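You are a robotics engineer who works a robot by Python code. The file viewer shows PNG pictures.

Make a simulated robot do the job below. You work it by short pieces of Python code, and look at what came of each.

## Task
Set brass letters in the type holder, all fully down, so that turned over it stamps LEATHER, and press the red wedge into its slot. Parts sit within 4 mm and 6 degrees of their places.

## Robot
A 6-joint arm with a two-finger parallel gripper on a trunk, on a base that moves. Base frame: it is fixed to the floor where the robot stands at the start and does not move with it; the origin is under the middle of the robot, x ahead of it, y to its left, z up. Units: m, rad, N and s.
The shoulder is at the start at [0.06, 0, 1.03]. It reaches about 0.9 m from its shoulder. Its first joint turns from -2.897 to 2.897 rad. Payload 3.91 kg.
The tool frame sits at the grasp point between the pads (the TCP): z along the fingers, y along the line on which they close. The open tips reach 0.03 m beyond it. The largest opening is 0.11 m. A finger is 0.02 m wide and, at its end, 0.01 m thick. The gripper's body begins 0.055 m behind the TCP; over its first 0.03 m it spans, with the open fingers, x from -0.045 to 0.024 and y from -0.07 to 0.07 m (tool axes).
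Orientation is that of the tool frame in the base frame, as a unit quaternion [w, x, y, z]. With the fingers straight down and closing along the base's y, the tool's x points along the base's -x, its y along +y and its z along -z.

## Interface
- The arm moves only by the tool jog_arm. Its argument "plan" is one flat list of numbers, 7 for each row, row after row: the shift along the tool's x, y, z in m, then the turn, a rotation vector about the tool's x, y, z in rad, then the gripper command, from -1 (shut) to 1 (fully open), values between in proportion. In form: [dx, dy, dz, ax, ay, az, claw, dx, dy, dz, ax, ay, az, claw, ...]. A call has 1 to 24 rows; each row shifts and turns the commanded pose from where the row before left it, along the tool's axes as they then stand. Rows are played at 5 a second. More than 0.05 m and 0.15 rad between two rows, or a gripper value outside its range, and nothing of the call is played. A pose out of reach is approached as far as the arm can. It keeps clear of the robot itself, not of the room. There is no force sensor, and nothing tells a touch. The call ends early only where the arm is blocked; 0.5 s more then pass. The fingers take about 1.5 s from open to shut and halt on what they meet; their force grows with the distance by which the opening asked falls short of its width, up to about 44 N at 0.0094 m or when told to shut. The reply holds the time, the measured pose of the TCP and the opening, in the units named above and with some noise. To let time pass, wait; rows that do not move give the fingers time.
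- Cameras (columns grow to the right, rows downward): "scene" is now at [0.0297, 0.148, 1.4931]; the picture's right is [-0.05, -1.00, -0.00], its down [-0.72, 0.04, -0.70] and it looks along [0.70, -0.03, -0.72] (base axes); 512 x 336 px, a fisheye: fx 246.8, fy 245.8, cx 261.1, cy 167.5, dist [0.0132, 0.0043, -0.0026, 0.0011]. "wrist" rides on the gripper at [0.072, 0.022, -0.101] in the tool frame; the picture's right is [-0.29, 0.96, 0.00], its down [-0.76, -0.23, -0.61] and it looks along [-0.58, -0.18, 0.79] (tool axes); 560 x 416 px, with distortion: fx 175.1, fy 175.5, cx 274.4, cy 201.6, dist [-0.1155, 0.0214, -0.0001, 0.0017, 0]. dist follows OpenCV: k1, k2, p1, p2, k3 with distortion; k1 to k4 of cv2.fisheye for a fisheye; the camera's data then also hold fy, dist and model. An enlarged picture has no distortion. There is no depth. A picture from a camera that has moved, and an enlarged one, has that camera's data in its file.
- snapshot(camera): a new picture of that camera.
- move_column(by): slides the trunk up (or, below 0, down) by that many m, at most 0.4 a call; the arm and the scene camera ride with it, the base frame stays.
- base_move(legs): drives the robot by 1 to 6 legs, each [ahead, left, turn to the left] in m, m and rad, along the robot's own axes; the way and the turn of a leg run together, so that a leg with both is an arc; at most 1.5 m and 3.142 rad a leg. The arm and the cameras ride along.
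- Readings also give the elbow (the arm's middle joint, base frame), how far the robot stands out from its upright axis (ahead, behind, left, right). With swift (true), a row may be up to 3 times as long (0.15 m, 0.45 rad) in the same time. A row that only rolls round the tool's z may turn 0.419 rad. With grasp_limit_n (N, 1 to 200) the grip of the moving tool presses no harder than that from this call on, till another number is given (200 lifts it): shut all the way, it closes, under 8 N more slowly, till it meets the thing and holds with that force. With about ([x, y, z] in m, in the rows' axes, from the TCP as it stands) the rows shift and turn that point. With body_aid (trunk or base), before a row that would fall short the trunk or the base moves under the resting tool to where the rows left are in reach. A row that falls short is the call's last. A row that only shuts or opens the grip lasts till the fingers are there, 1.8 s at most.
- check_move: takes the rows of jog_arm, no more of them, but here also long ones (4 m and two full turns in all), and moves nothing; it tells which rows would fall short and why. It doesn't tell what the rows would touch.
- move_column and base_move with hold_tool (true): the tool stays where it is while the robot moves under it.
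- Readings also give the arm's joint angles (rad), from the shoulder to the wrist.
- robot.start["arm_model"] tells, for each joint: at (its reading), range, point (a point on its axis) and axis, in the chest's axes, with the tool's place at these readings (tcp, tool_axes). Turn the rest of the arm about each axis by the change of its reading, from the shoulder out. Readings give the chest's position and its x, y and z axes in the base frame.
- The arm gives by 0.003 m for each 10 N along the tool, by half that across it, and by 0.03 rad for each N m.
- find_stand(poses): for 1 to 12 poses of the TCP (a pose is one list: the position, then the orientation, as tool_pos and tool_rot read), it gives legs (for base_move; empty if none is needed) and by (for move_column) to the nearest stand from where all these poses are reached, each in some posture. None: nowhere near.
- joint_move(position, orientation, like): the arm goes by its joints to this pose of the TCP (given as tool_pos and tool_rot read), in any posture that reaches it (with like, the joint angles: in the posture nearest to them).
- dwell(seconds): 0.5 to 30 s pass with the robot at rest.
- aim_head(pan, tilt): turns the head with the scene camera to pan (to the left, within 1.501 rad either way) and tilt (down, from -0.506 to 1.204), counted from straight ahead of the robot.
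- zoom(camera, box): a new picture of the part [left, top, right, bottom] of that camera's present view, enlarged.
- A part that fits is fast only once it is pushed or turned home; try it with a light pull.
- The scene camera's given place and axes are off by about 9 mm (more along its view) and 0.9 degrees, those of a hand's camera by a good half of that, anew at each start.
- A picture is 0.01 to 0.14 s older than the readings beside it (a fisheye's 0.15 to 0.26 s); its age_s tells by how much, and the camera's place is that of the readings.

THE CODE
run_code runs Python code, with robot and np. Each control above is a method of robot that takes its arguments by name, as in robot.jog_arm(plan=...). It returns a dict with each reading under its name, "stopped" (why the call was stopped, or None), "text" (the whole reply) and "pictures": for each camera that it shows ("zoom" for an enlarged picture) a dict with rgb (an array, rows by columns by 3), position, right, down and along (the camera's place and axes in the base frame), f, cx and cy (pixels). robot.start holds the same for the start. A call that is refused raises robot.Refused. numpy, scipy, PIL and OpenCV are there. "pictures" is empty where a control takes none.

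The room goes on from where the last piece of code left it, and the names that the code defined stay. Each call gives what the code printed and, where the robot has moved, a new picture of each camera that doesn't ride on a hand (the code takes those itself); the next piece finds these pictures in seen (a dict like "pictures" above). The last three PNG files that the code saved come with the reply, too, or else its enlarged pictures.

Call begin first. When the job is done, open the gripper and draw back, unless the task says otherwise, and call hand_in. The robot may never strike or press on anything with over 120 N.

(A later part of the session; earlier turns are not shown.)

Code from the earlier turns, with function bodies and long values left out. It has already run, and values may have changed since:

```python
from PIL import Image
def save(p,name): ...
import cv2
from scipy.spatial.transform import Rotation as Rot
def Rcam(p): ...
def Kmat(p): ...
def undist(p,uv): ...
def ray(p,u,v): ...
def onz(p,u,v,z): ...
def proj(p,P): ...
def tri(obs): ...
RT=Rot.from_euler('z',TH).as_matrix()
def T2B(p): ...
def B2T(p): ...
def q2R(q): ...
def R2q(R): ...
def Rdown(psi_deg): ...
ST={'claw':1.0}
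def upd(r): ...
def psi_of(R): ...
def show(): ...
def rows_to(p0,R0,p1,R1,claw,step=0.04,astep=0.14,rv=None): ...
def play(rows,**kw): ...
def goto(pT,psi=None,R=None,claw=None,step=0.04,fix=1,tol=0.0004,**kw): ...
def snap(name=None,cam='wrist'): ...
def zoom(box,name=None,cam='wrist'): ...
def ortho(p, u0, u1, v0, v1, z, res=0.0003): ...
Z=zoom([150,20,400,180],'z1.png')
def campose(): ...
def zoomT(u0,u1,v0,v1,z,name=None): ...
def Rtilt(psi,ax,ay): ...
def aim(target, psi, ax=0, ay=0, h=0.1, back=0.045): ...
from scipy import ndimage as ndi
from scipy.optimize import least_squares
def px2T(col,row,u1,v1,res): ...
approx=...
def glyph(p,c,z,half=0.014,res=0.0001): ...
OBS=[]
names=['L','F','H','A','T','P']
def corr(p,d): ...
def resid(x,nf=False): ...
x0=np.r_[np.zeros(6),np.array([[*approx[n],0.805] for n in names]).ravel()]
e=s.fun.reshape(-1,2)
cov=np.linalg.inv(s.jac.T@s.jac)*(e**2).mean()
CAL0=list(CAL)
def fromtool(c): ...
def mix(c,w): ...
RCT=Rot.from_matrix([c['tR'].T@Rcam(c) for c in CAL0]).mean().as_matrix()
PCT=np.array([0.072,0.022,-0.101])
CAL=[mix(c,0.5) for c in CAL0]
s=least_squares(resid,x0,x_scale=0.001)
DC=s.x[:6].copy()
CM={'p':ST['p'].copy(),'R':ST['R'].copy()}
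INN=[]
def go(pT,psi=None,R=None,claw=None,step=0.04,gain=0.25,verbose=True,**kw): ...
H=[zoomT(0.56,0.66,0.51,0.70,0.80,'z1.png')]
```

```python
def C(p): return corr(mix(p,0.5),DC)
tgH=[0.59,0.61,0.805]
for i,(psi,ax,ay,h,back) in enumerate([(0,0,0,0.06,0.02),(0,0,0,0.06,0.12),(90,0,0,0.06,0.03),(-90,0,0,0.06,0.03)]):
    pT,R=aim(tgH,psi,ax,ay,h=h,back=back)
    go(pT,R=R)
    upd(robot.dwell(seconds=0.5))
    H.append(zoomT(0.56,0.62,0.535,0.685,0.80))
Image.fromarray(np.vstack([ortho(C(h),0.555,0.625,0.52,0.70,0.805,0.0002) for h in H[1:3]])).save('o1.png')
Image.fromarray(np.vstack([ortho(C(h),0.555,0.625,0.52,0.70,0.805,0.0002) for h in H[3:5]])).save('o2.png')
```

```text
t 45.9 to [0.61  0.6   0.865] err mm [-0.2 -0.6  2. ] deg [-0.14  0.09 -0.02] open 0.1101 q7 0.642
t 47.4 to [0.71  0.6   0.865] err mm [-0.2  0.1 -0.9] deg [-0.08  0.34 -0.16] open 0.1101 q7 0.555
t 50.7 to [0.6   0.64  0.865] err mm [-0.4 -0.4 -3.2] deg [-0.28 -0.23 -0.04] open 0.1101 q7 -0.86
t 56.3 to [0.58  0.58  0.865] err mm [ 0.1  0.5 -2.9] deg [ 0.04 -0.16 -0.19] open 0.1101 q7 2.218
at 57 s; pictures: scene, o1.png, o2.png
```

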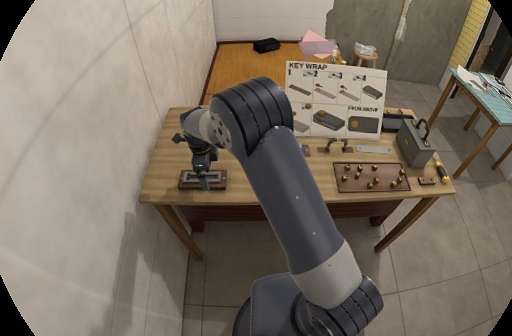

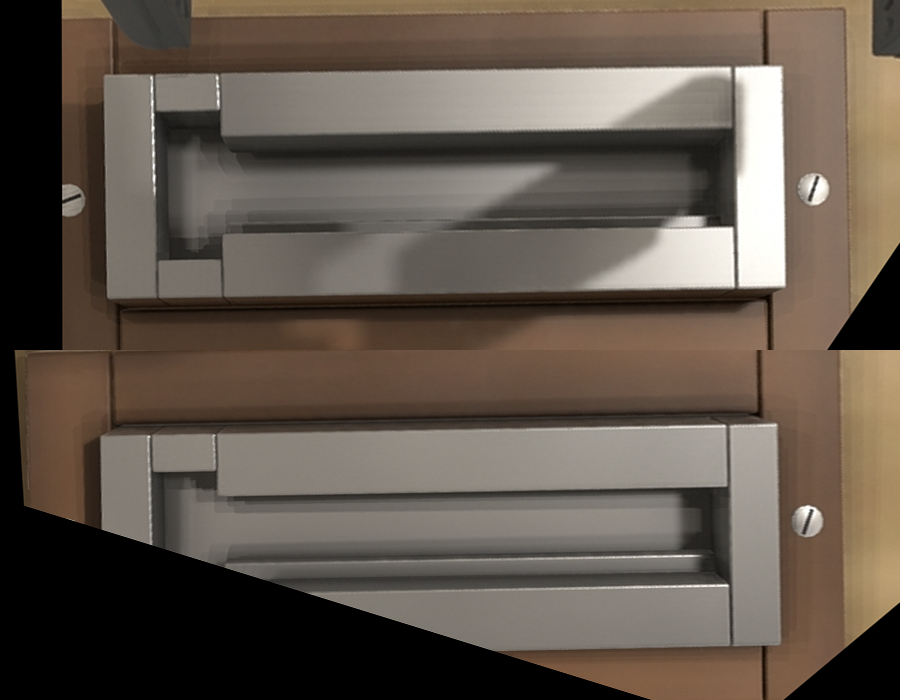

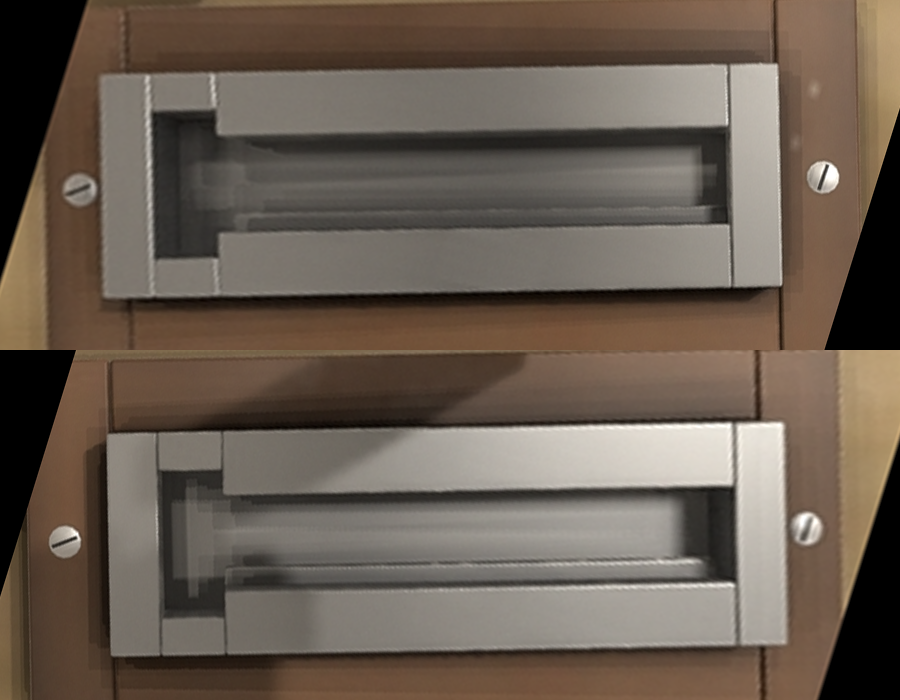

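```python
def o2px(h,col,row,u1,v1,z,res):
    return proj(h,T2B([u1-row*res,v1-col*res,z]))[0]
def triO(lst,u1=0.625,v1=0.70,z=0.805,res=0.0002):
    X,e=tri([(C(h),*o2px(C(h),c,r,u1,v1,z,res)) for h,c,r in lst]); return B2T(X),e
print('TL',triO([(H[1],104,75),(H[2],101,86),(H[3],99,75),(H[4],108,83)]))
print('TR',triO([(H[1],782,67),(H[2],777,73),(H[3],779,63),(H[4],784,72)]))
print('BL',triO([(H[1],107,298),(H[3],102,298),(H[4],112,305)]))
print('BR',triO([(H[1],785,288),(H[2],780,294),(H[3],781,286),(H[4],788,294)]))
print('screwR',triO([(H[1],814,189),(H[2],808,171),(H[3],822,177),(H[4],806,178)]))
print('rib end R',triO([(H[1],722,216),(H[2],714,200),(H[3],724,206),(H[4],708,208)]))
print(np.array(INN)[:,:3]*1000)
z1=zoomT(0.575,0.605,0.625,0.665,0.80,'z1.png')
z2=zoomT(0.575,0.605,0.54,0.58,0.80,'z2.png')
```

```text
TL (array([0.6086, 0.678 , 0.8087]), [0.0002, 0.0005, 0.0007, 0.0004])
TR (array([0.6109, 0.5449, 0.8072]), [0.0004, 0.0008, 0.001, 0.0005])
BL (array([0.5651, 0.6772, 0.8085]), [0.0003, 0.0006, 0.0003])
BR (array([0.5672, 0.5444, 0.8074]), [0.0003, 0.0007, 0.0008, 0.0005])
screwR (array([0.5893, 0.5346, 0.799 ]), [0.0005, 0.0006, 0.0008, 0.0003])
rib end R (array([0.5833, 0.5546, 0.7997]), [0.0011, 0.0004, 0.0007, 0.0008])
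[[-0.7574  0.7154  0.8   ]
 [-1.2662  1.1742  1.3   ]
 [-2.2097 -0.1167  2.3   ]
 [-0.1521 -0.6303  2.    ]
 [-0.2087  0.0791 -0.9   ]
 [-0.3705 -0.4299 -3.2   ]
 [ 0.0696  0.4819 -2.9   ]]
at 57 s; pictures: z1.png, z2.png
```

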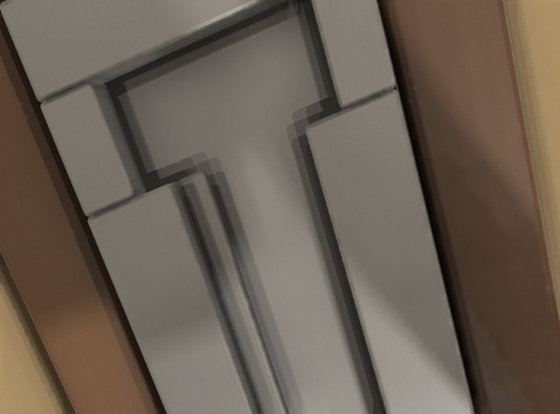

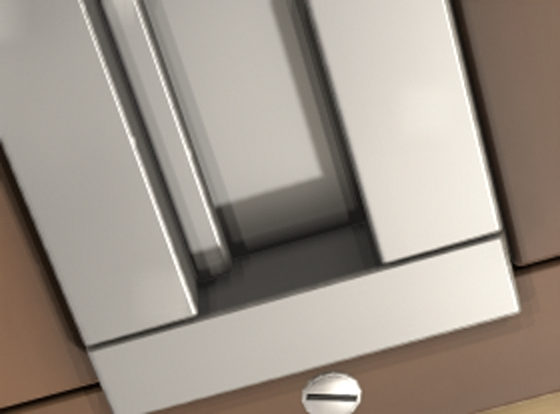

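```python
a=zoom([336,160,382,194],'z1.png','scene'); b=zoom([365,160,411,194],'z2.png','scene'); c=zoom([380,98,420,124],'z3.png','scene')
```

```text
at 57 s; pictures: z1.png, z2.png, z3.png
```

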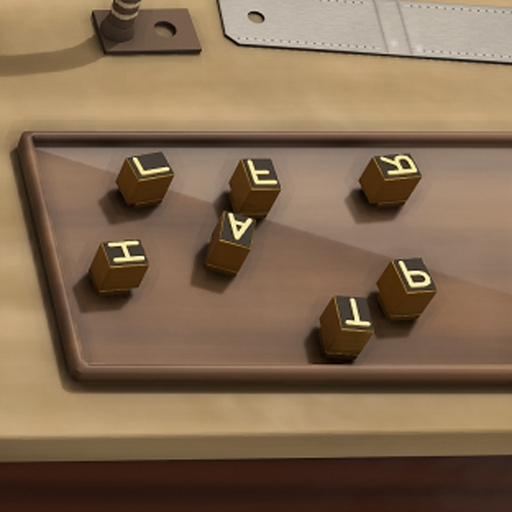

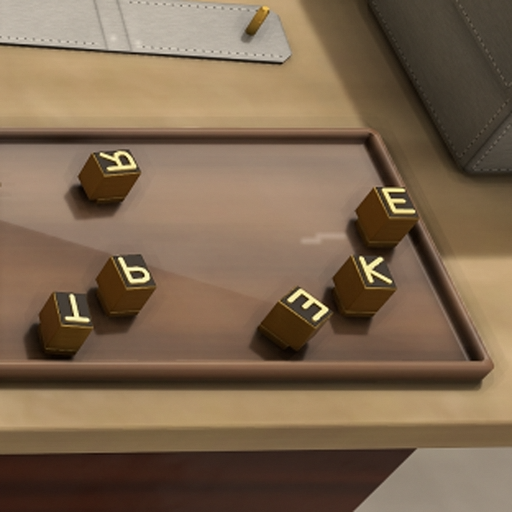

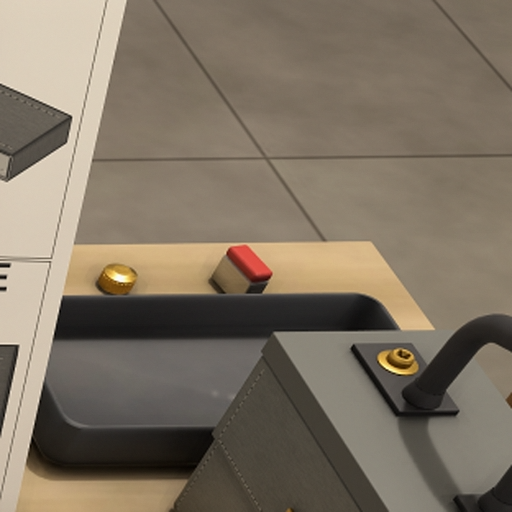

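```python
go([0.56,0.45,0.92],psi=-45)
R=Rtilt(0,0,-35)
print(B2T(R[:,2]))
go([0.55,0.07,0.90],R=R)
go([0.57,0.07,0.885],R=R)
upd(robot.dwell(seconds=0.5))
snap('w.png')
V1=zoomT(0.545,0.65,0.0,0.125,0.795,'z1.png')
```

```text
t 58.4 to [0.56 0.45 0.92] err mm [-2.2 -0.1 -1.4] deg [ 0.07 -0.25  0.17] open 0.1101 q7 1.232
[ 0.5736  0.     -0.8192]
t 61.1 to [0.55 0.07 0.9 ] err mm [-1.8 -1.3 -2.9] deg [ 0.21 -0.15 -0.12] open 0.1101 q7 -1.738
t 62.2 to [0.57  0.07  0.885] err mm [-0.9 -1.1 -1.8] deg [ 0.1  -0.18 -0.15] open 0.1101 q7 -1.765
at 63 s; pictures: scene, w.png, z1.png
```

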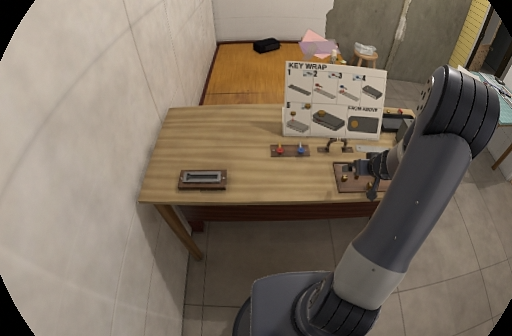

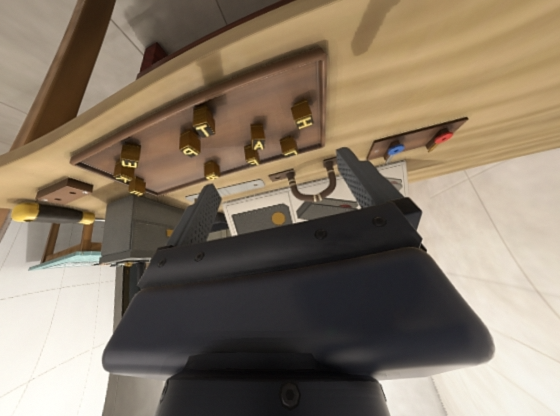

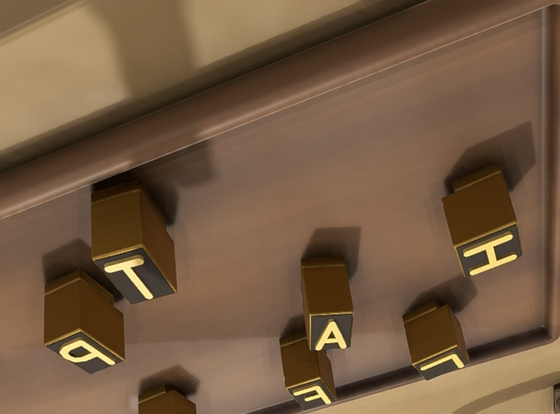

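```python
def view(p,target,size,n=500,up=(0,0,1)):
    # virtual camera looking at target (table frame), upright
    o=np.array(p['position']);a=T2B(target)-o;d=np.linalg.norm(a);a/=d
    r=np.cross(a,T2B(up));r/=np.linalg.norm(r);dn=np.cross(a,r)
    q=dict(position=o,right=r,down=dn,along=a,f=n*d/size,cx=n/2,cy=n/2)
    K2=Kmat(q);Hm=Kmat(p)@Rcam(p).T@Rcam(q)@np.linalg.inv(K2)
    q['rgb']=cv2.warpPerspective(p['rgb'],Hm,(n,n),flags=cv2.INTER_CUBIC|cv2.WARP_INVERSE_MAP);return q
def bright(im,g=0.6): return (255*(im/255.)**g).astype(np.uint8)
def zoomP(P,half=0.022,name=None):
    c=campose(); uv=proj(c,[T2B(np.array(P)+half*np.array(s)) for s in np.vstack([np.eye(3),-np.eye(3)])])
    lo=np.maximum(uv.min(0),[0,0]);hi=np.minimum(uv.max(0),[560,416])
    return zoom([lo[0],lo[1],hi[0],hi[1]],name)
VV={}
for n in ['H','L','T','R','A','E2']:
    P=[*approx[n],0.795]; z=zoomP(P,0.026); VV[n]=view(C(z),P,0.05,400)
l=[bright(v['rgb']) for v in VV.values()]
Image.fromarray(np.vstack([np.hstack(l[:3]),np.hstack(l[3:])])).save('o.png')
```

```text
at 63 s; pictures: o.png
```

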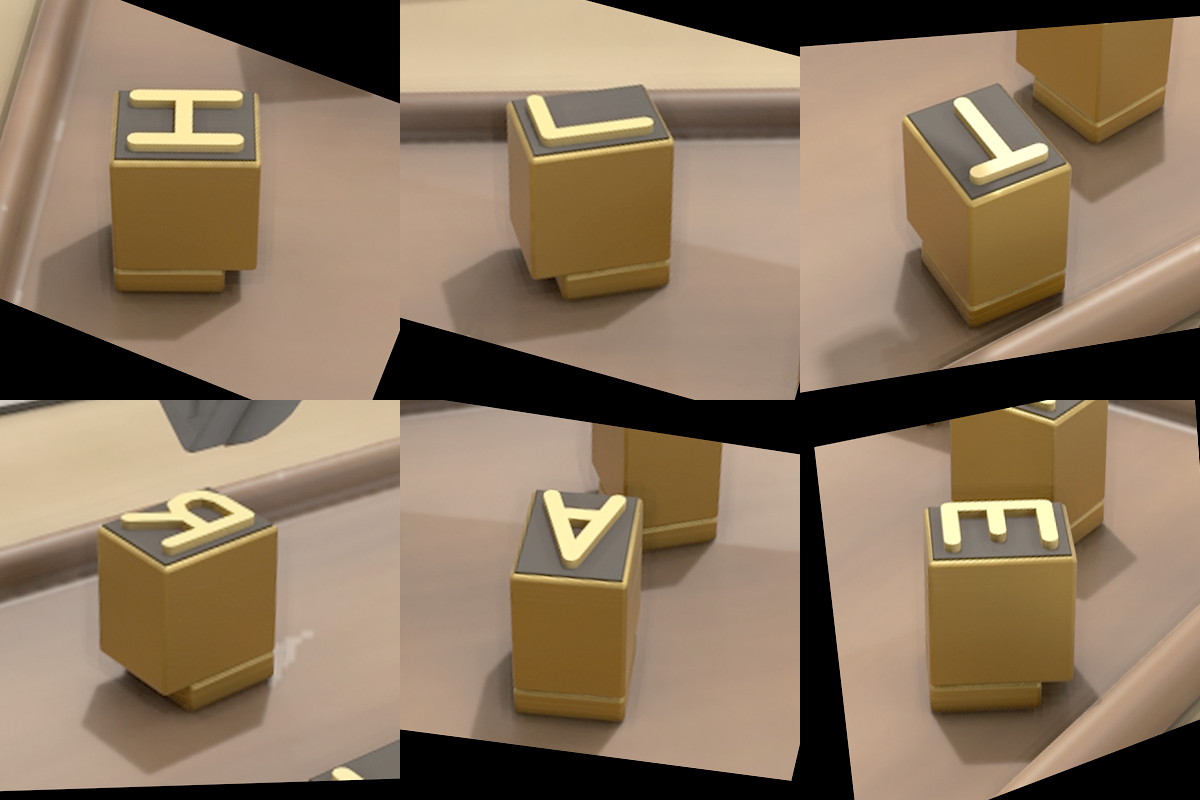

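```python
# heights from the side view of H: intersect with the vertical plane through its near face
def onplane(p,u,v,P0,n):
    o,d=ray(p,u,v);o=B2T(o);d=B2T(d);return o+d*np.dot(np.array(P0)-o,n)/np.dot(d,n)
vH=VV['H']
a=B2T(onz(vH,112,163,0.8066));b=B2T(onz(vH,260,163,0.8066));print(a,b,np.linalg.norm(a-b))
n=np.cross(b-a,[0,0,1]);n/=np.linalg.norm(n)
for uv in [(114,269),(257,269),(116,291),(224,291),(224,270)]: print(uv,onplane(vH,*uv,a,n))
ims=[]
for nme,k in [('L',11),('F',10),('A',1),('T',3),('H',2),('H',10)]:
    c=approx[nme]; ims.append(bright(ortho(C(CAL0[k]),c[0]-0.016,c[0]+0.016,c[1]-0.016,c[1]+0.016,0.807,0.00008))[:400,:400])
Image.fromarray(np.vstack([np.hstack(ims[:3]),np.hstack(ims[3:])])).save('o.png')
```

```text
[0.5841 0.1165 0.8066] [0.5859 0.0993 0.8066] 0.017316932978069154
(114, 269) [0.5841 0.1169 0.789 ]
(257, 269) [0.586  0.0992 0.789 ]
(116, 291) [0.5841 0.1168 0.7851]
(224, 291) [0.5855 0.1032 0.7851]
(224, 270) [0.5855 0.1033 0.7889]
at 63 s; pictures: o.png
```

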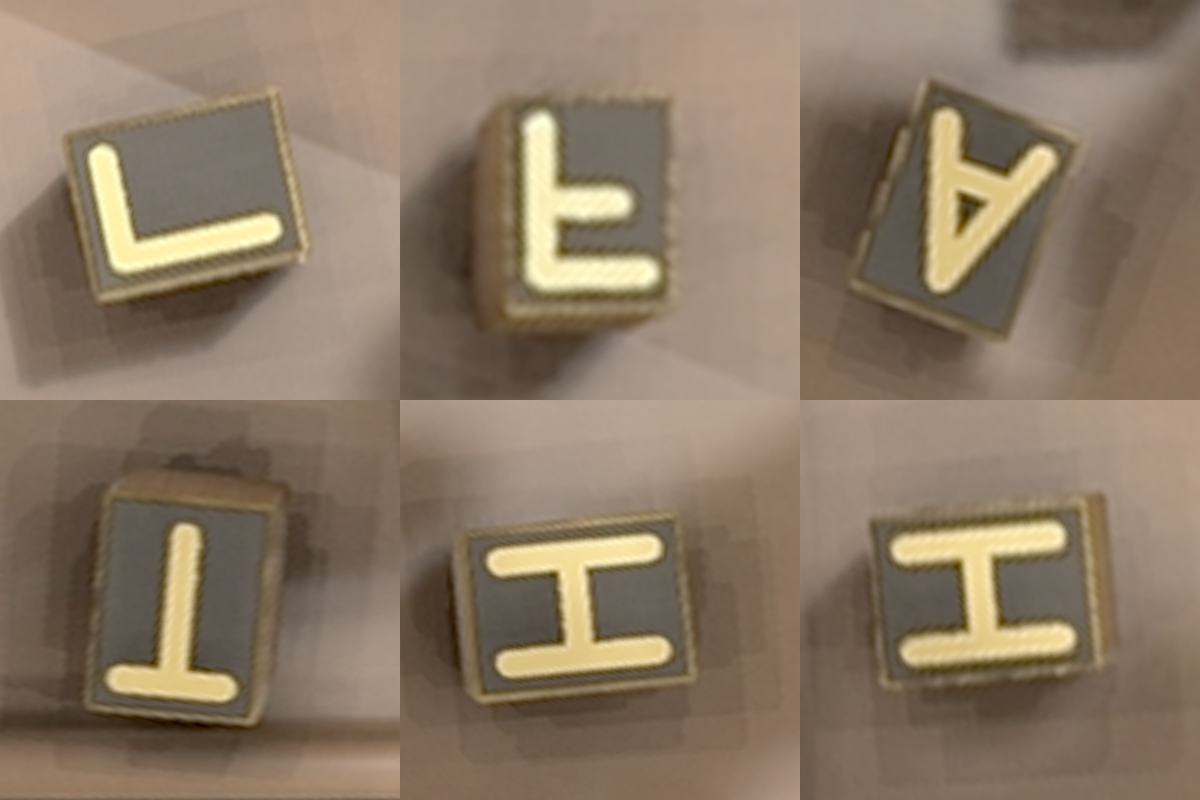

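```python
go([0.60,0.08,0.92],psi=12)
go([0.65,0.085,0.90],psi=12)
def claw_for(w): return float(np.clip(2*w/0.11-1,-1,1))
def grip(w=None,c=None,n=2,**kw):
    ST['claw']=claw_for(w) if c is None else c
    r=play([[0,0,0,0,0,0,ST['claw']]]*n,**kw); return r
def toolcam(p):
    # the same picture with its camera given in the tool frame
    q=dict(p); R=RCT@Rot.from_rotvec(DC[3:6]).as_matrix(); q['position']=PCT+RCT@DC[:3]; q['right'],q['down'],q['along']=R.T; return q
FG={}
for w in (0.06,0.03,0.018,0.0):
    r=grip(w); upd(robot.dwell(seconds=0.5)); print(w,ST['r']['opening'],B2T(ST['p']))
    FG[w]=(ST['r']['opening'],zoom([214,130,334,220]))
l=[]
for w,(o,z) in FG.items():
    im=bright(z['rgb']).copy(); q=toolcam(z)
    for s in(-1,1):
        pts=proj(q,[[0.01,s*o/2,0.0],[0.01,s*o/2,0.03],[-0.01,s*o/2,0.03],[-0.01,s*o/2,0.0]])
        cv2.polylines(im,[np.round(pts*16).astype(np.int32)],False,(255,0,0),1,cv2.LINE_AA,4)
    l.append(im)
Image.fromarray(np.vstack([np.hstack(l[:2]),np.hstack(l[2:])])).save('o.png')
```

```text
t 64.3 to [0.6  0.08 0.92] err mm [-0.9 -0.1  0.2] deg [-0.25  0.04 -0.06] open 0.1101 q7 -0.555
t 65.1 to [0.65  0.085 0.9  ] err mm [-0.9  0.5 -0.3] deg [-0.15  0.07  0.06] open 0.1101 q7 -0.515
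0.06 0.0594 [0.6499 0.0857 0.8999]
0.03 0.0296 [0.6504 0.0856 0.8999]
0.018 0.0176 [0.6497 0.0845 0.8996]
0.0 0.0001 [0.6495 0.0846 0.8999]
at 71 s; pictures: scene, o.png
```

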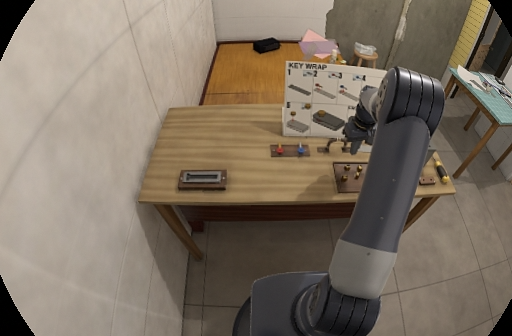

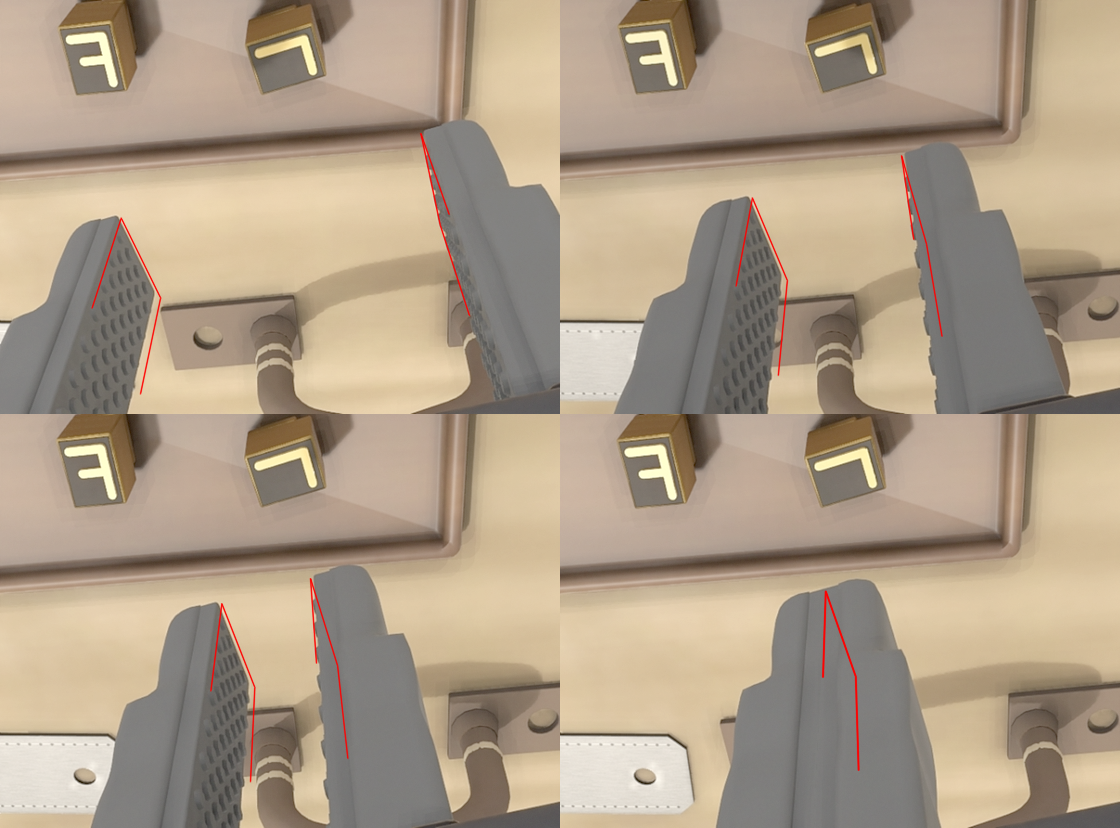

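```python
def sample(p,PT,chan):
    uv=proj(p,PT.reshape(-1,3)@RT.T); 
    return ndi.map_coordinates(chan,[uv[:,1],uv[:,0]],order=1,cval=np.nan).reshape(PT.shape[:-1])
def R2(a): return np.array([[np.cos(a),-np.sin(a)],[np.sin(a),np.cos(a)]])
def fitface(p,c,al,z=0.807,hd=0.0085,hw=0.0065,sides=(0,1,2,3),rngs=(0.0022,0.0012,0.0007),fixsize=False):
    # c centre (u,v), al = direction of letter's up (deg); returns centre, angle, half sizes
    rgb=p['rgb'].astype(float); lum=rgb[...,0]*0.75+rgb[...,1]*0.5-rgb[...,2]*0.75
    ch=np.log(np.clip(lum,5,None))
    x=np.array([c[0],c[1],np.radians(al),hd,hw])
    for rng in rngs:
        pts=[];ts=np.arange(-rng,rng+1e-9,0.00004)
        for s in sides:
            n=[(1,0),(-1,0),(0,1),(0,-1)][s];n=np.array(n,float);t=np.array([-n[1],n[0]]);h=x[3] if s<2 else x[4];L=x[4] if s<2 else x[3]
            a=np.linspace(-L+0.0008,L-0.0008,24)
            loc=a[:,None,None]*t+(h+ts)[None,:,None]*n
            W=loc@R2(x[2]).T+x[:2]
            v=sample(p,np.concatenate([W,np.full(W.shape[:2]+(1,),z)],2),ch)
            v=ndi.gaussian_filter1d(v,1.0,axis=0,mode='nearest')
            g=ndi.gaussian_filter1d(v,3,axis=1,order=1,mode='nearest')
            for i in range(len(a)):
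                if np.isnan(g[i]).any(): continue
                k=np.argmax(g[i])
                if 0<k<len(ts)-1: pts.append((s,W[i,k]))
        def res(y):
            o=[]
            for s,w in pts:
                l=R2(y[2]).T@(w-y[:2]); o.append([l[0]-y[3],-l[0]-y[3],l[1]-y[4],-l[1]-y[4]][s]*1000)
            k=30 if fixsize else 1
            return np.r_[o,k*(y[3]-hd)*1000,k*(y[4]-hw)*1000]
        so=least_squares(res,x,loss='cauchy',f_scale=0.1,x_scale=[1e-3,1e-3,0.1,1e-3,1e-3]);x=so.x
    return dict(c=x[:2],al=np.degrees(x[2]),hd=x[3],hw=x[4],inl=float(np.mean(np.abs(so.fun)<0.15)),z=z)
def drawface(p,f,half=0.016,res=0.0001):
    c=f['c'];im=bright(ortho(p,c[0]-half,c[0]+half,c[1]-half,c[1]+half,f['z'],res));n=int(round(2*half/res));im=im[:n,:n].copy()
    def px(l): w=R2(np.radians(f['al']))@np.array(l); return [(half-w[1])/res,(half-w[0])/res]
    pts=np.array([px([a*f['hd'],b*f['hw']]) for a,b in[(1,1),(1,-1),(-1,-1),(-1,1)]])
    cv2.polylines(im,[np.round(pts*16).astype(np.int32)],True,(255,0,0),1,cv2.LINE_AA,4)
    cv2.line(im,tuple(np.round(px([0.010,0])).astype(int).tolist()),tuple(np.round(px([0.015,0])).astype(int).tolist()),(0,0,255),2)
    return im
AL=dict(L=-78,R=-86,H=94,T=176,A=160,E1=180,E2=35,F=180,P=180,K=180)
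LET={};l=[]
for n,(c,r) in dict(L=(251,199),F=(413,213),R=(616,199),E1=(1003,273),H=(178,362),A=(354,319),P=(582,398),T=(479,463),E2=(805,457),K=(924,397)).items():
    c0=B2T(onz(C(Z),*proj(Z,T2B([*px2T(c,r,0.70,0.16,0.0003),0.805]))[0],0.807))[:2]
    f=fitface(C(Z),c0,AL[n]);LET[n]=f;print(n,f['c'],round(f['al'],1),round(f['hd']*2000,2),round(f['hw']*2000,2),round(f['inl'],2));l.append(drawface(C(Z),f,res=0.000125))
Image.fromarray(np.vstack([np.hstack(l[:5]),np.hstack(l[5:])])).save('o.png')
```

```text
L [0.6402 0.0872] -78.0 16.72 12.96 0.97
F [0.6357 0.0383] 181.1 16.68 12.49 0.86
R [ 0.64   -0.0242] -84.2 16.42 12.65 0.89
E1 [ 0.6172 -0.1406] 179.6 16.3 12.81 0.9
H [0.5916 0.1088] 95.3 17.1 12.94 0.9
A [0.6047 0.0567] 158.1 17.0 12.95 0.93
P [ 0.58   -0.0132] 184.9 16.3 12.63 0.86
T [0.5602 0.0184] 174.5 16.68 12.8 0.92
E2 [ 0.5618 -0.0806] 37.3 16.43 12.61 0.98
K [ 0.5798 -0.1161] 177.5 16.25 12.67 0.94
at 71 s; pictures: o.png
```

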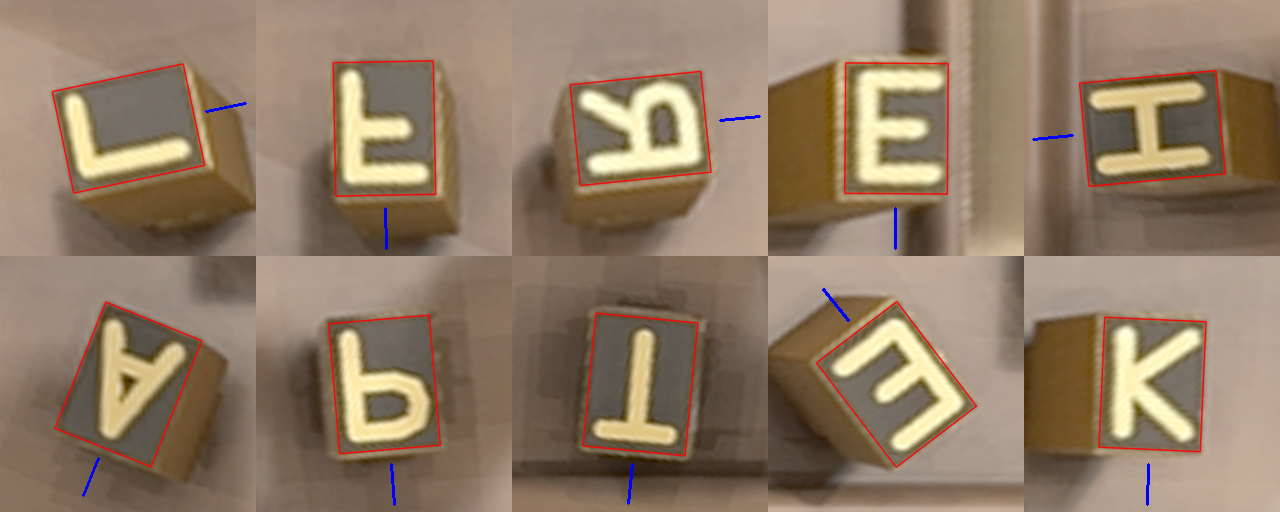

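```python
def atpose(p,pos,R):
    q=dict(p);Rc=R@RCT@Rot.from_rotvec(DC[3:6]).as_matrix();q['position']=pos+R@(PCT+RCT@DC[:3]);q['right'],q['down'],q['along']=Rc.T;return q
grip(0.03)
go([0.665,0.07,0.87],psi=12)
base=None
def meas():
    z=zoomT(0.575,0.655,0.025,0.125,0.807); q=atpose(z,CM['p'],CM['R'])
    return np.array([fitface(q,LET[n]['c'],LET[n]['al'],rngs=(0.003,0.0012,0.0007))['c'] for n in 'LFAH']),B2T(q['position'])
p0=np.array([0.665,0.07,0.87]); CM['p']=T2B(p0);CM['R']=Rdown(12)
for d in [(0,0,0),(0,0,0),(0,0,0),(1,0,0),(1.5,0,0),(1.5,1,0),(1.5,0.5,0),(0,0,0),(0,0,-10),(0,0,-20),(0,0,0),(0,0,0)]:
    go(p0+np.array(d)/1000,psi=12,gain=0,verbose=False)
    X,cp=meas()
    if base is None: base=X
    a=(base[:,0]-cp[0])+1j*(base[:,1]-cp[1]);b=(X[:,0]-cp[0])+1j*(X[:,1]-cp[1])
    m,t=np.linalg.lstsq(np.c_[b,np.ones(4)],a,rcond=None)[0]
    print(d,'vision err mm',round(t.real*1e3,2),round(t.imag*1e3,2),round((abs(m)-1)*(cp[2]-0.807)*1e3,2),'yaw',round(np.degrees(np.angle(m)),2),'| reading',(INN[-1][:3]*1000).round(1),ST['r']['t'])
```

```text
t 72.5 to [0.665 0.07  0.87 ] err mm [0.3 1.  0.1] deg [-0.11 -0.04  0.06] open 0.0296 q7 -0.532
(0, 0, 0) vision err mm 0.0 -0.0 -0.0 yaw 0.0 | reading [0.2 1.2 0.1] 72.7
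(0, 0, 0) vision err mm -0.0 0.08 0.11 yaw 0.01 | reading [0.1 1.3 0.2] 73.0
(0, 0, 0) vision err mm -0.02 0.09 0.15 yaw 0.01 | reading [0.1 1.3 0.2] 73.3
(1, 0, 0) vision err mm 0.94 -0.07 0.55 yaw 0.01 | reading [1.  1.1 0.2] 73.8
(1.5, 0, 0) vision err mm 0.46 0.06 0.44 yaw 0.0 | reading [0.4 1.1 0.1] 74.1
(1.5, 1, 0) vision err mm 0.25 -0.13 0.46 yaw -0.01 | reading [ 0.4  1.1 -0.4] 74.6
(1.5, 0.5, 0) vision err mm 0.28 0.59 0.53 yaw 0.0 | reading [ 0.4  1.6 -0.3] 74.9
(0, 0, 0) vision err mm 0.8 0.28 0.68 yaw 0.01 | reading [0.7 0.9 0.4] 75.4
(0, 0, -10) vision err mm 0.5 0.12 0.49 yaw 0.0 | reading [ 0.4  0.3 -0.5] 76.0
(0, 0, -20) vision err mm 1.08 -0.98 -0.55 yaw 0.19 | reading [1.7 0.1 0.4] 76.6
(0, 0, 0) vision err mm 0.85 0.09 0.33 yaw 0.01 | reading [0.7 2.4 1.2] 77.1
(0, 0, 0) vision err mm 0.83 0.28 -1.08 yaw 0.24 | reading [1.  2.4 1.3] 77.4
at 77 s; pictures: scene, 148_zoom.png, 150_zoom.png, 152_zoom.png
```

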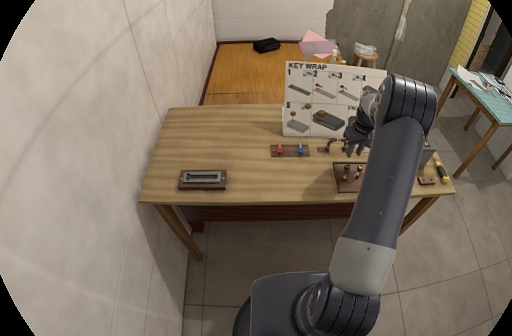

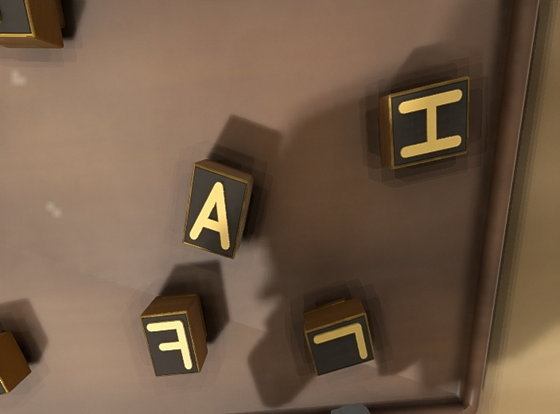

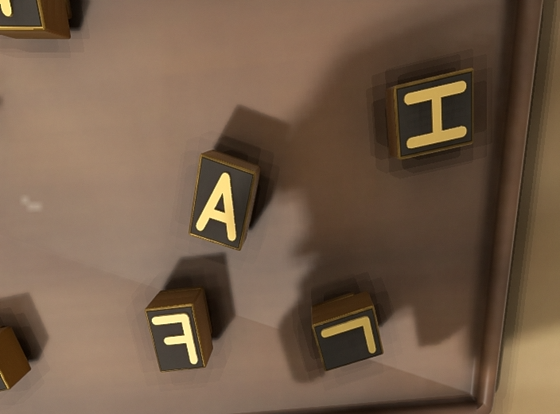

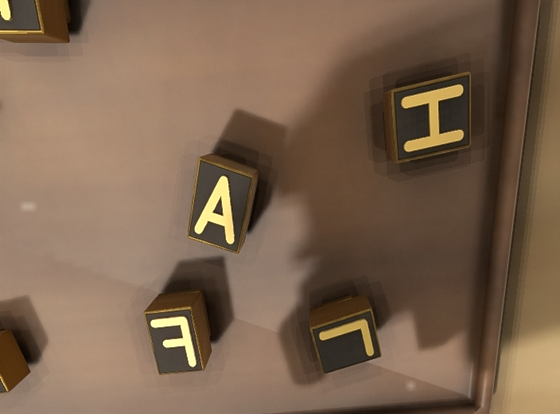

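```python
def rotpatch(p,c,al,z,hd,hw,res=0.0002):
    a=np.arange(hd,-hd-1e-9,-res);b=np.arange(hw,-hw-1e-9,-res);B,A=np.meshgrid(b,a)
    W=np.stack([A,B],-1)@R2(np.radians(al)).T+np.array(c)
    uv=proj(p,np.concatenate([W,np.full(W.shape[:2]+(1,),z)],2).reshape(-1,3)@RT.T).astype(np.float32)
    return cv2.remap(p['rgb'],uv[:,0].reshape(A.shape),uv[:,1].reshape(A.shape),cv2.INTER_LINEAR)
TPL={n:rotpatch(C(Z),f['c'],f['al'],0.807,0.008,0.006)[...,1].astype(np.float32) for n,f in LET.items()}
def findletter(p,n,c,al,z=0.807,search=0.005,das=(-4,0,4),**kw):
    best=None
    for da in das:
        im=rotpatch(p,c,al+da,z+0.0005,0.008+search,0.006+search)[...,1].astype(np.float32)
        m=cv2.matchTemplate(im,TPL[n],cv2.TM_CCOEFF_NORMED);_,s,_,(x,y)=cv2.minMaxLoc(m)
        if best is None or s>best[0]: best=(s,np.array(c)+R2(np.radians(al+da))@np.array([search-y*0.0002,search-x*0.0002]),al+da)
    f=fitface(p,best[1],best[2],z,rngs=(0.0009,0.0007,0.0005),**kw);f['ncc']=best[0];return f
def settle(s=0.5): return upd(robot.dwell(seconds=s))
def meas():
    z=zoomT(0.575,0.655,0.025,0.125,0.807); q=atpose(z,CM['p'],CM['R'])
    return np.array([findletter(q,n,LET[n]['c'],LET[n]['al'])['c'] for n in 'LFAH']),B2T(q['position'])
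base=None
for d in [(0,0,0),(1,0,0),(1.5,0,0),(1.2,0,0),(0.9,0,0),(0.9,1,0),(0.9,0.5,0),(0,0,0),(0,0,-5),(0,0,-10),(0,0,-15),(0,0,-20),(0,0,0),(0,0,-10)]:
    go(p0+np.array(d)/1000,psi=12,gain=0,verbose=False); settle()
    X,cp=meas()
    if base is None: base=X
    a=(base[:,0]-cp[0])+1j*(base[:,1]-cp[1]);b=(X[:,0]-cp[0])+1j*(X[:,1]-cp[1])
    m,t=np.linalg.lstsq(np.c_[b,np.ones(4)],a,rcond=None)[0]
    print(d,'vision err mm',round(t.real*1e3,2),round(t.imag*1e3,2),round((abs(m)-1)*(cp[2]-0.807)*1e3,2),'yaw',round(np.degrees(np.angle(m)),2),'| reading',(B2T(ST['p']-CM['p'])*1000).round(1),ST['r']['t'])
Image.new('RGB',(8,8)).save('o.png')
```

```text
(0, 0, 0) vision err mm 0.0 -0.0 -0.0 yaw -0.0 | reading [1.  2.4 1.2] 78.2
(1, 0, 0) vision err mm -0.1 0.01 0.22 yaw 0.01 | reading [0.8 1.2 1.3] 79.2
(1.5, 0, 0) vision err mm 0.29 -0.03 0.44 yaw 0.02 | reading [3.  0.1 2. ] 80.0
(1.2, 0, 0) vision err mm 0.58 -0.02 0.41 yaw 0.01 | reading [3.3 0.1 2. ] 80.8
(0.9, 0, 0) vision err mm -0.23 -0.06 0.67 yaw 0.01 | reading [1.4 1.7 1.4] 81.7
(0.9, 1, 0) vision err mm 0.69 -0.07 0.84 yaw 0.01 | reading [0.9 2.5 1.7] 82.8
(0.9, 0.5, 0) vision err mm 0.45 -0.61 0.29 yaw 0.01 | reading [0.9 1.3 0.8] 84.0
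(0, 0, 0) vision err mm -0.02 -0.58 0.74 yaw 0.0 | reading [1.8 0.8 1.5] 85.1
(0, 0, -5) vision err mm -0.17 -0.56 0.53 yaw 0.0 | reading [0.5 1.5 1.3] 86.1
(0, 0, -10) vision err mm -0.31 -0.54 0.77 yaw -0.01 | reading [0.2 2.1 1.3] 87.0
(0, 0, -15) vision err mm -0.7 0.02 0.56 yaw 0.01 | reading [-0.   1.7  0.2] 88.2
(0, 0, -20) vision err mm 0.16 0.05 0.33 yaw 0.0 | reading [ 1.3 -0.2  1.7] 89.2
(0, 0, 0) vision err mm 0.78 -0.31 -0.32 yaw -0.01 | reading [1.4 1.3 0.4] 90.3
(0, 0, -10) vision err mm 0.55 -0.23 -1.38 yaw 0.0 | reading [ 2.2  0.7 -1.6] 91.3
at 91 s; pictures: scene, o.png
```

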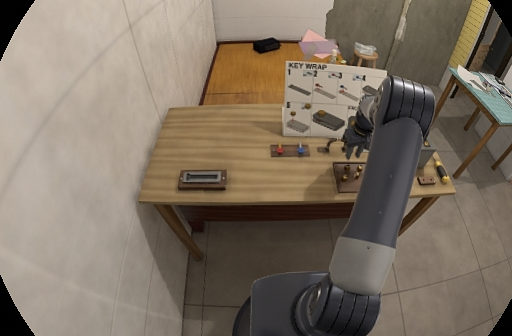

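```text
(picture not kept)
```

```python
def visoff():
    global base
    X,cp=meas()
    if base is None: base=X
    a=(base[:,0]-cp[0])+1j*(base[:,1]-cp[1]);b=(X[:,0]-cp[0])+1j*(X[:,1]-cp[1])
    m,t=np.linalg.lstsq(np.c_[b,np.ones(4)],a,rcond=None)[0]
    return np.array([t.real*1e3,t.imag*1e3,(abs(m)-1)*(cp[2]-0.807)*1e3]),np.degrees(np.angle(m))
base=None
seq=[(0,0,-10)]+[(0.2*i,0,-10) for i in range(1,9)]+[(1.6,0.2*i,-10) for i in range(1,9)]
for d in seq:
    go(p0+np.array(d)/1000,psi=12,gain=0,verbose=False); settle()
    e,y=visoff()
    print(np.round(d,1),'actual',(e+d).round(2),'yaw',round(y,3),ST['r']['joint angles'],ST['r']['chest position'])
for i in range(3):
    settle(2); e,y=visoff(); print('rest',(e+d).round(2))
Image.new('RGB',(8,8)).save('o.png')
```

```text
[  0   0 -10] actual [ -0.   0. -10.] yaw 0.0 [0.323, 0.967, 0.0, 1.14, -0.002, 1.033, -0.531] [0.1777, 0.1903, 1.0293]
[  0.2   0.  -10. ] actual [-0.27 -0.49 -9.25] yaw -0.017 [0.323, 0.965, 0.0, 1.14, -0.002, 1.035, -0.532] [0.1777, 0.1903, 1.0293]
[  0.4   0.  -10. ] actual [-0.25 -0.49 -9.23] yaw -0.022 [0.323, 0.965, 0.0, 1.14, -0.002, 1.035, -0.532] [0.1777, 0.1903, 1.0293]
[  0.6   0.  -10. ] actual [-0.36 -0.51 -8.99] yaw -0.012 [0.323, 0.963, 0.0, 1.14, -0.002, 1.035, -0.532] [0.1777, 0.1903, 1.0293]
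[  0.8   0.  -10. ] actual [-0.35 -0.51 -9.01] yaw -0.017 [0.323, 0.963, 0.0, 1.14, -0.002, 1.035, -0.532] [0.1777, 0.1903, 1.0293]
[  1.   0. -10.] actual [ 0.05 -0.63 -8.03] yaw -0.016 [0.323, 0.963, 0.0, 1.138, -0.002, 1.038, -0.532] [0.1777, 0.1903, 1.0293]
[  1.2   0.  -10. ] actual [-0.06  0.39 -8.86] yaw -0.003 [0.321, 0.963, 0.0, 1.14, -0.002, 1.035, -0.531] [0.1777, 0.1903, 1.0293]
[  1.4   0.  -10. ] actual [ 0.85  0.34 -8.64] yaw -0.003 [0.321, 0.965, 0.0, 1.136, -0.002, 1.038, -0.531] [0.1777, 0.1903, 1.0293]
[  1.6   0.  -10. ] actual [ 0.86  0.31 -8.61] yaw 0.004 [0.321, 0.965, 0.0, 1.136, -0.002, 1.038, -0.531] [0.1777, 0.1903, 1.0293]
[  1.6   0.2 -10. ] actual [ 0.84  0.31 -8.59] yaw -0.001 [0.321, 0.965, 0.0, 1.136, -0.002, 1.038, -0.531] [0.1777, 0.1903, 1.0293]
[  1.6   0.4 -10. ] actual [ 0.76  1.33 -8.37] yaw -0.004 [0.319, 0.963, 0.0, 1.138, -0.002, 1.037, -0.529] [0.1777, 0.1903, 1.0293]
[  1.6   0.6 -10. ] actual [ 0.75  1.33 -8.41] yaw -0.002 [0.319, 0.963, 0.0, 1.138, -0.002, 1.037, -0.529] [0.1777, 0.1903, 1.0293]
[  1.6   0.8 -10. ] actual [ 0.76  1.32 -8.4 ] yaw -0.004 [0.319, 0.963, 0.0, 1.138, -0.002, 1.037, -0.529] [0.1777, 0.1903, 1.0293]
[  1.6   1.  -10. ] actual [ 0.76  1.32 -8.38] yaw -0.008 [0.319, 0.963, 0.0, 1.138, -0.002, 1.037, -0.529] [0.1777, 0.1903, 1.0293]
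[  1.6   1.2 -10. ] actual [ 0.75  1.32 -8.38] yaw -0.009 [0.319, 0.963, 0.0, 1.138, -0.002, 1.037, -0.529] [0.1777, 0.1903, 1.0293]
[  1.6   1.4 -10. ] actual [ 0.75  1.32 -8.39] yaw -0.005 [0.319, 0.963, 0.0, 1.138, -0.002, 1.037, -0.529] [0.1777, 0.1903, 1.0293]
[  1.6   1.6 -10. ] actual [ 0.76  1.32 -8.4 ] yaw -0.0 [0.319, 0.963, 0.0, 1.138, -0.002, 1.037, -0.529] [0.1777, 0.1903, 1.0293]
rest [ 0.75  1.32 -8.38]
rest [ 0.75  1.31 -8.38]
rest [ 0.75  1.32 -8.38]
at 113 s; pictures: scene, o.png
```

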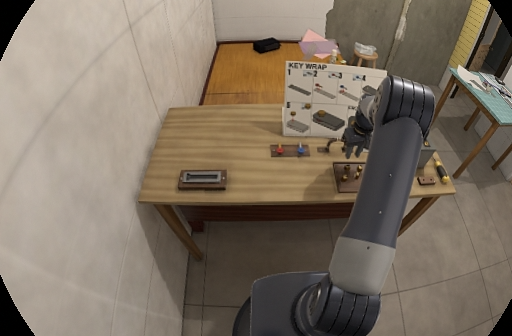

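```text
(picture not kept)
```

```python
XOFF=0.0045; ZTOP=0.807; ZG=ZTOP-0.0075+0.03
def cur(): return B2T(CM['p'])
def rel(d,**kw):
    kw.setdefault('gain',0); return go(cur()+np.array(d)/1000,**kw)
def cmd(p): return atpose(p,CM['p'],CM['R'])
def wrap(a,lo=-195): return (a-lo)%360+lo
def grasp_pose(f,z,xoff=XOFF,dpsi=90,yoff=0):
    psi=wrap(f['al']+dpsi); R=Rdown(psi); p=np.array([*f['c'],z])-B2T(R@np.array([xoff,yoff,0])); p[2]=z; return p,psi
def turnto(pT,psi,**kw):
    # turn about the vertical through psi values inside the joint range (no wrap-around)
    ps0=wrap(psi_of(CM['R'])[0],-205); p0=cur(); n=int(np.ceil(abs(psi-ps0)/120)) or 1
    for i in range(1,n+1): r=go(p0+(np.array(pT)-p0)*i/n,psi=ps0+(psi-ps0)*i/n,**kw)
    return r
def look(n,z=ZTOP):
    settle(); f0=LET[n]; zz=zoomP([*f0['c'],0.802],0.028); q=cmd(zz)
    f=findletter(q,n,f0['c'],f0['al'],z); return f,q
def footprint(q,f,p,psi,w,half=0.035):
    im=drawface(q,f,half,0.000125); c=f['c']; R=Rdown(psi)
    for s in(-1,1):
        P=[p+B2T(R@np.array([x,s*y,0])) for x,y in[(-.01,w/2),(.01,w/2),(.01,w/2+.01),(-.01,w/2+.01)]]
        pts=np.array([[(c[1]+half-a[1])/0.000125,(c[0]+half-a[0])/0.000125] for a in P])
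        cv2.polylines(im,[np.round(pts).astype(np.int32)],True,(0,255,0),1,cv2.LINE_AA)
    return im
def approach(n,w=0.028,dpsi=90,xoff=XOFF,yoff=0):
    p,psi=grasp_pose(LET[n],0.885,xoff,dpsi,yoff); turnto(p,psi,claw=claw_for(w))
    p[2]=0.852; go(p,psi=psi)
    for k in range(2):
        f,q=look(n); p,psi=grasp_pose(f,0.846,xoff,dpsi,yoff)
        print(n,f['c'],round(f['al'],2),'size',round(f['hd']*2e3,2),round(f['hw']*2e3,2),'inl',round(f['inl'],2),'ncc',round(f['ncc'],2),'corr mm',((p-cur())*1000).round(2))
        if f['ncc']<0.6: print('BAD MATCH'); break
        LET[n]=f; go(p,psi=psi,gain=0)
    Image.fromarray(np.hstack([footprint(q,f,p,psi,w),cv2.resize(bright(q['rgb']),(754,560))])).save('o.png')
approach('L')
```

```text
t 113.3 to [0.6446 0.0881 0.885 ] err mm [ 0.6  1.8 -2.3] deg [-0.04  0.11  0.1 ] open 0.028 q7 -0.511
t 113.9 to [0.6446 0.0881 0.852 ] err mm [ 0.5  0.9 -0.6] deg [-0.07  0.22 -0.01] open 0.028 q7 -0.51
L [0.6384 0.086 ] -78.03 size 16.52 12.78 inl 0.99 ncc 0.93 corr mm [-1.93 -1.33 -5.85]
t 115.0 to [0.6428 0.087  0.846 ] err mm [0.2 0.9 0.9] deg [-0.07  0.22 -0.03] open 0.028 q7 -0.515
L [0.6388 0.0861] -78.05 size 16.41 12.69 inl 0.98 ncc 0.89 corr mm [0.45 0.06 0.  ]
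t 115.8 to [0.6432 0.087  0.846 ] err mm [-0.1  1.   1. ] deg [-0.07  0.22  0.1 ] open 0.028 q7 -0.515
at 116 s; pictures: scene, o.png
```

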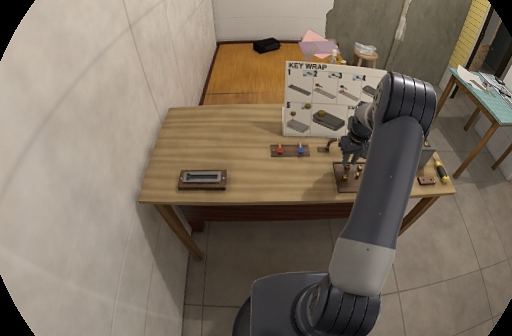

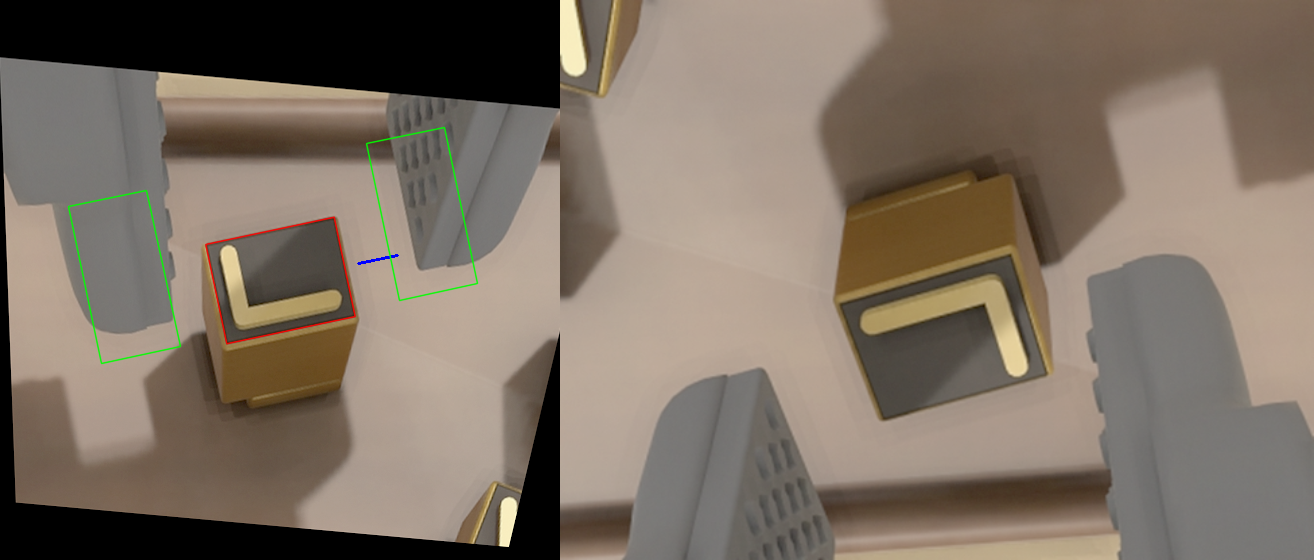

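```python
def descend(n,z=ZG,dpsi=90,xoff=XOFF,yoff=0):
    p,psi=grasp_pose(LET[n],z,xoff,dpsi,yoff); go(p,psi=psi,gain=0,step=0.008); settle()
    return zoom([214,115,334,205])
z0=descend('L')
r=grip(c=-1,grasp_limit_n=20); settle(); print(ST['r']['opening'])
z1=zoom([214,115,334,205])
rel([0,0,12],step=0.006); settle(); z2=zoom([214,115,334,205])
rel([0,0,40],step=0.02); settle(); z3=zoom([214,115,334,205]); print(ST['r']['opening'])
l=[bright(z['rgb']) for z in (z0,z1,z2,z3)]
Image.fromarray(np.vstack([np.hstack(l[:2]),np.hstack(l[2:])])).save('o.png')
```

```text
t 116.9 to [0.6432 0.087  0.8295] err mm [ 0.7 -0.   0.5] deg [-0.07  0.22  0.1 ] open 0.028 q7 -0.515
0.0171
t 119.9 to [0.6432 0.087  0.8415] err mm [0.2 0.3 2. ] deg [ 0.    0.   -0.24] open 0.0171 q7 -0.51
t 121.5 to [0.6432 0.087  0.8815] err mm [ 1.8 -0.2 -0.6] deg [ 0.    0.   -0.24] open 0.0171 q7 -0.508
0.0171
at 122 s; pictures: scene, o.png
```

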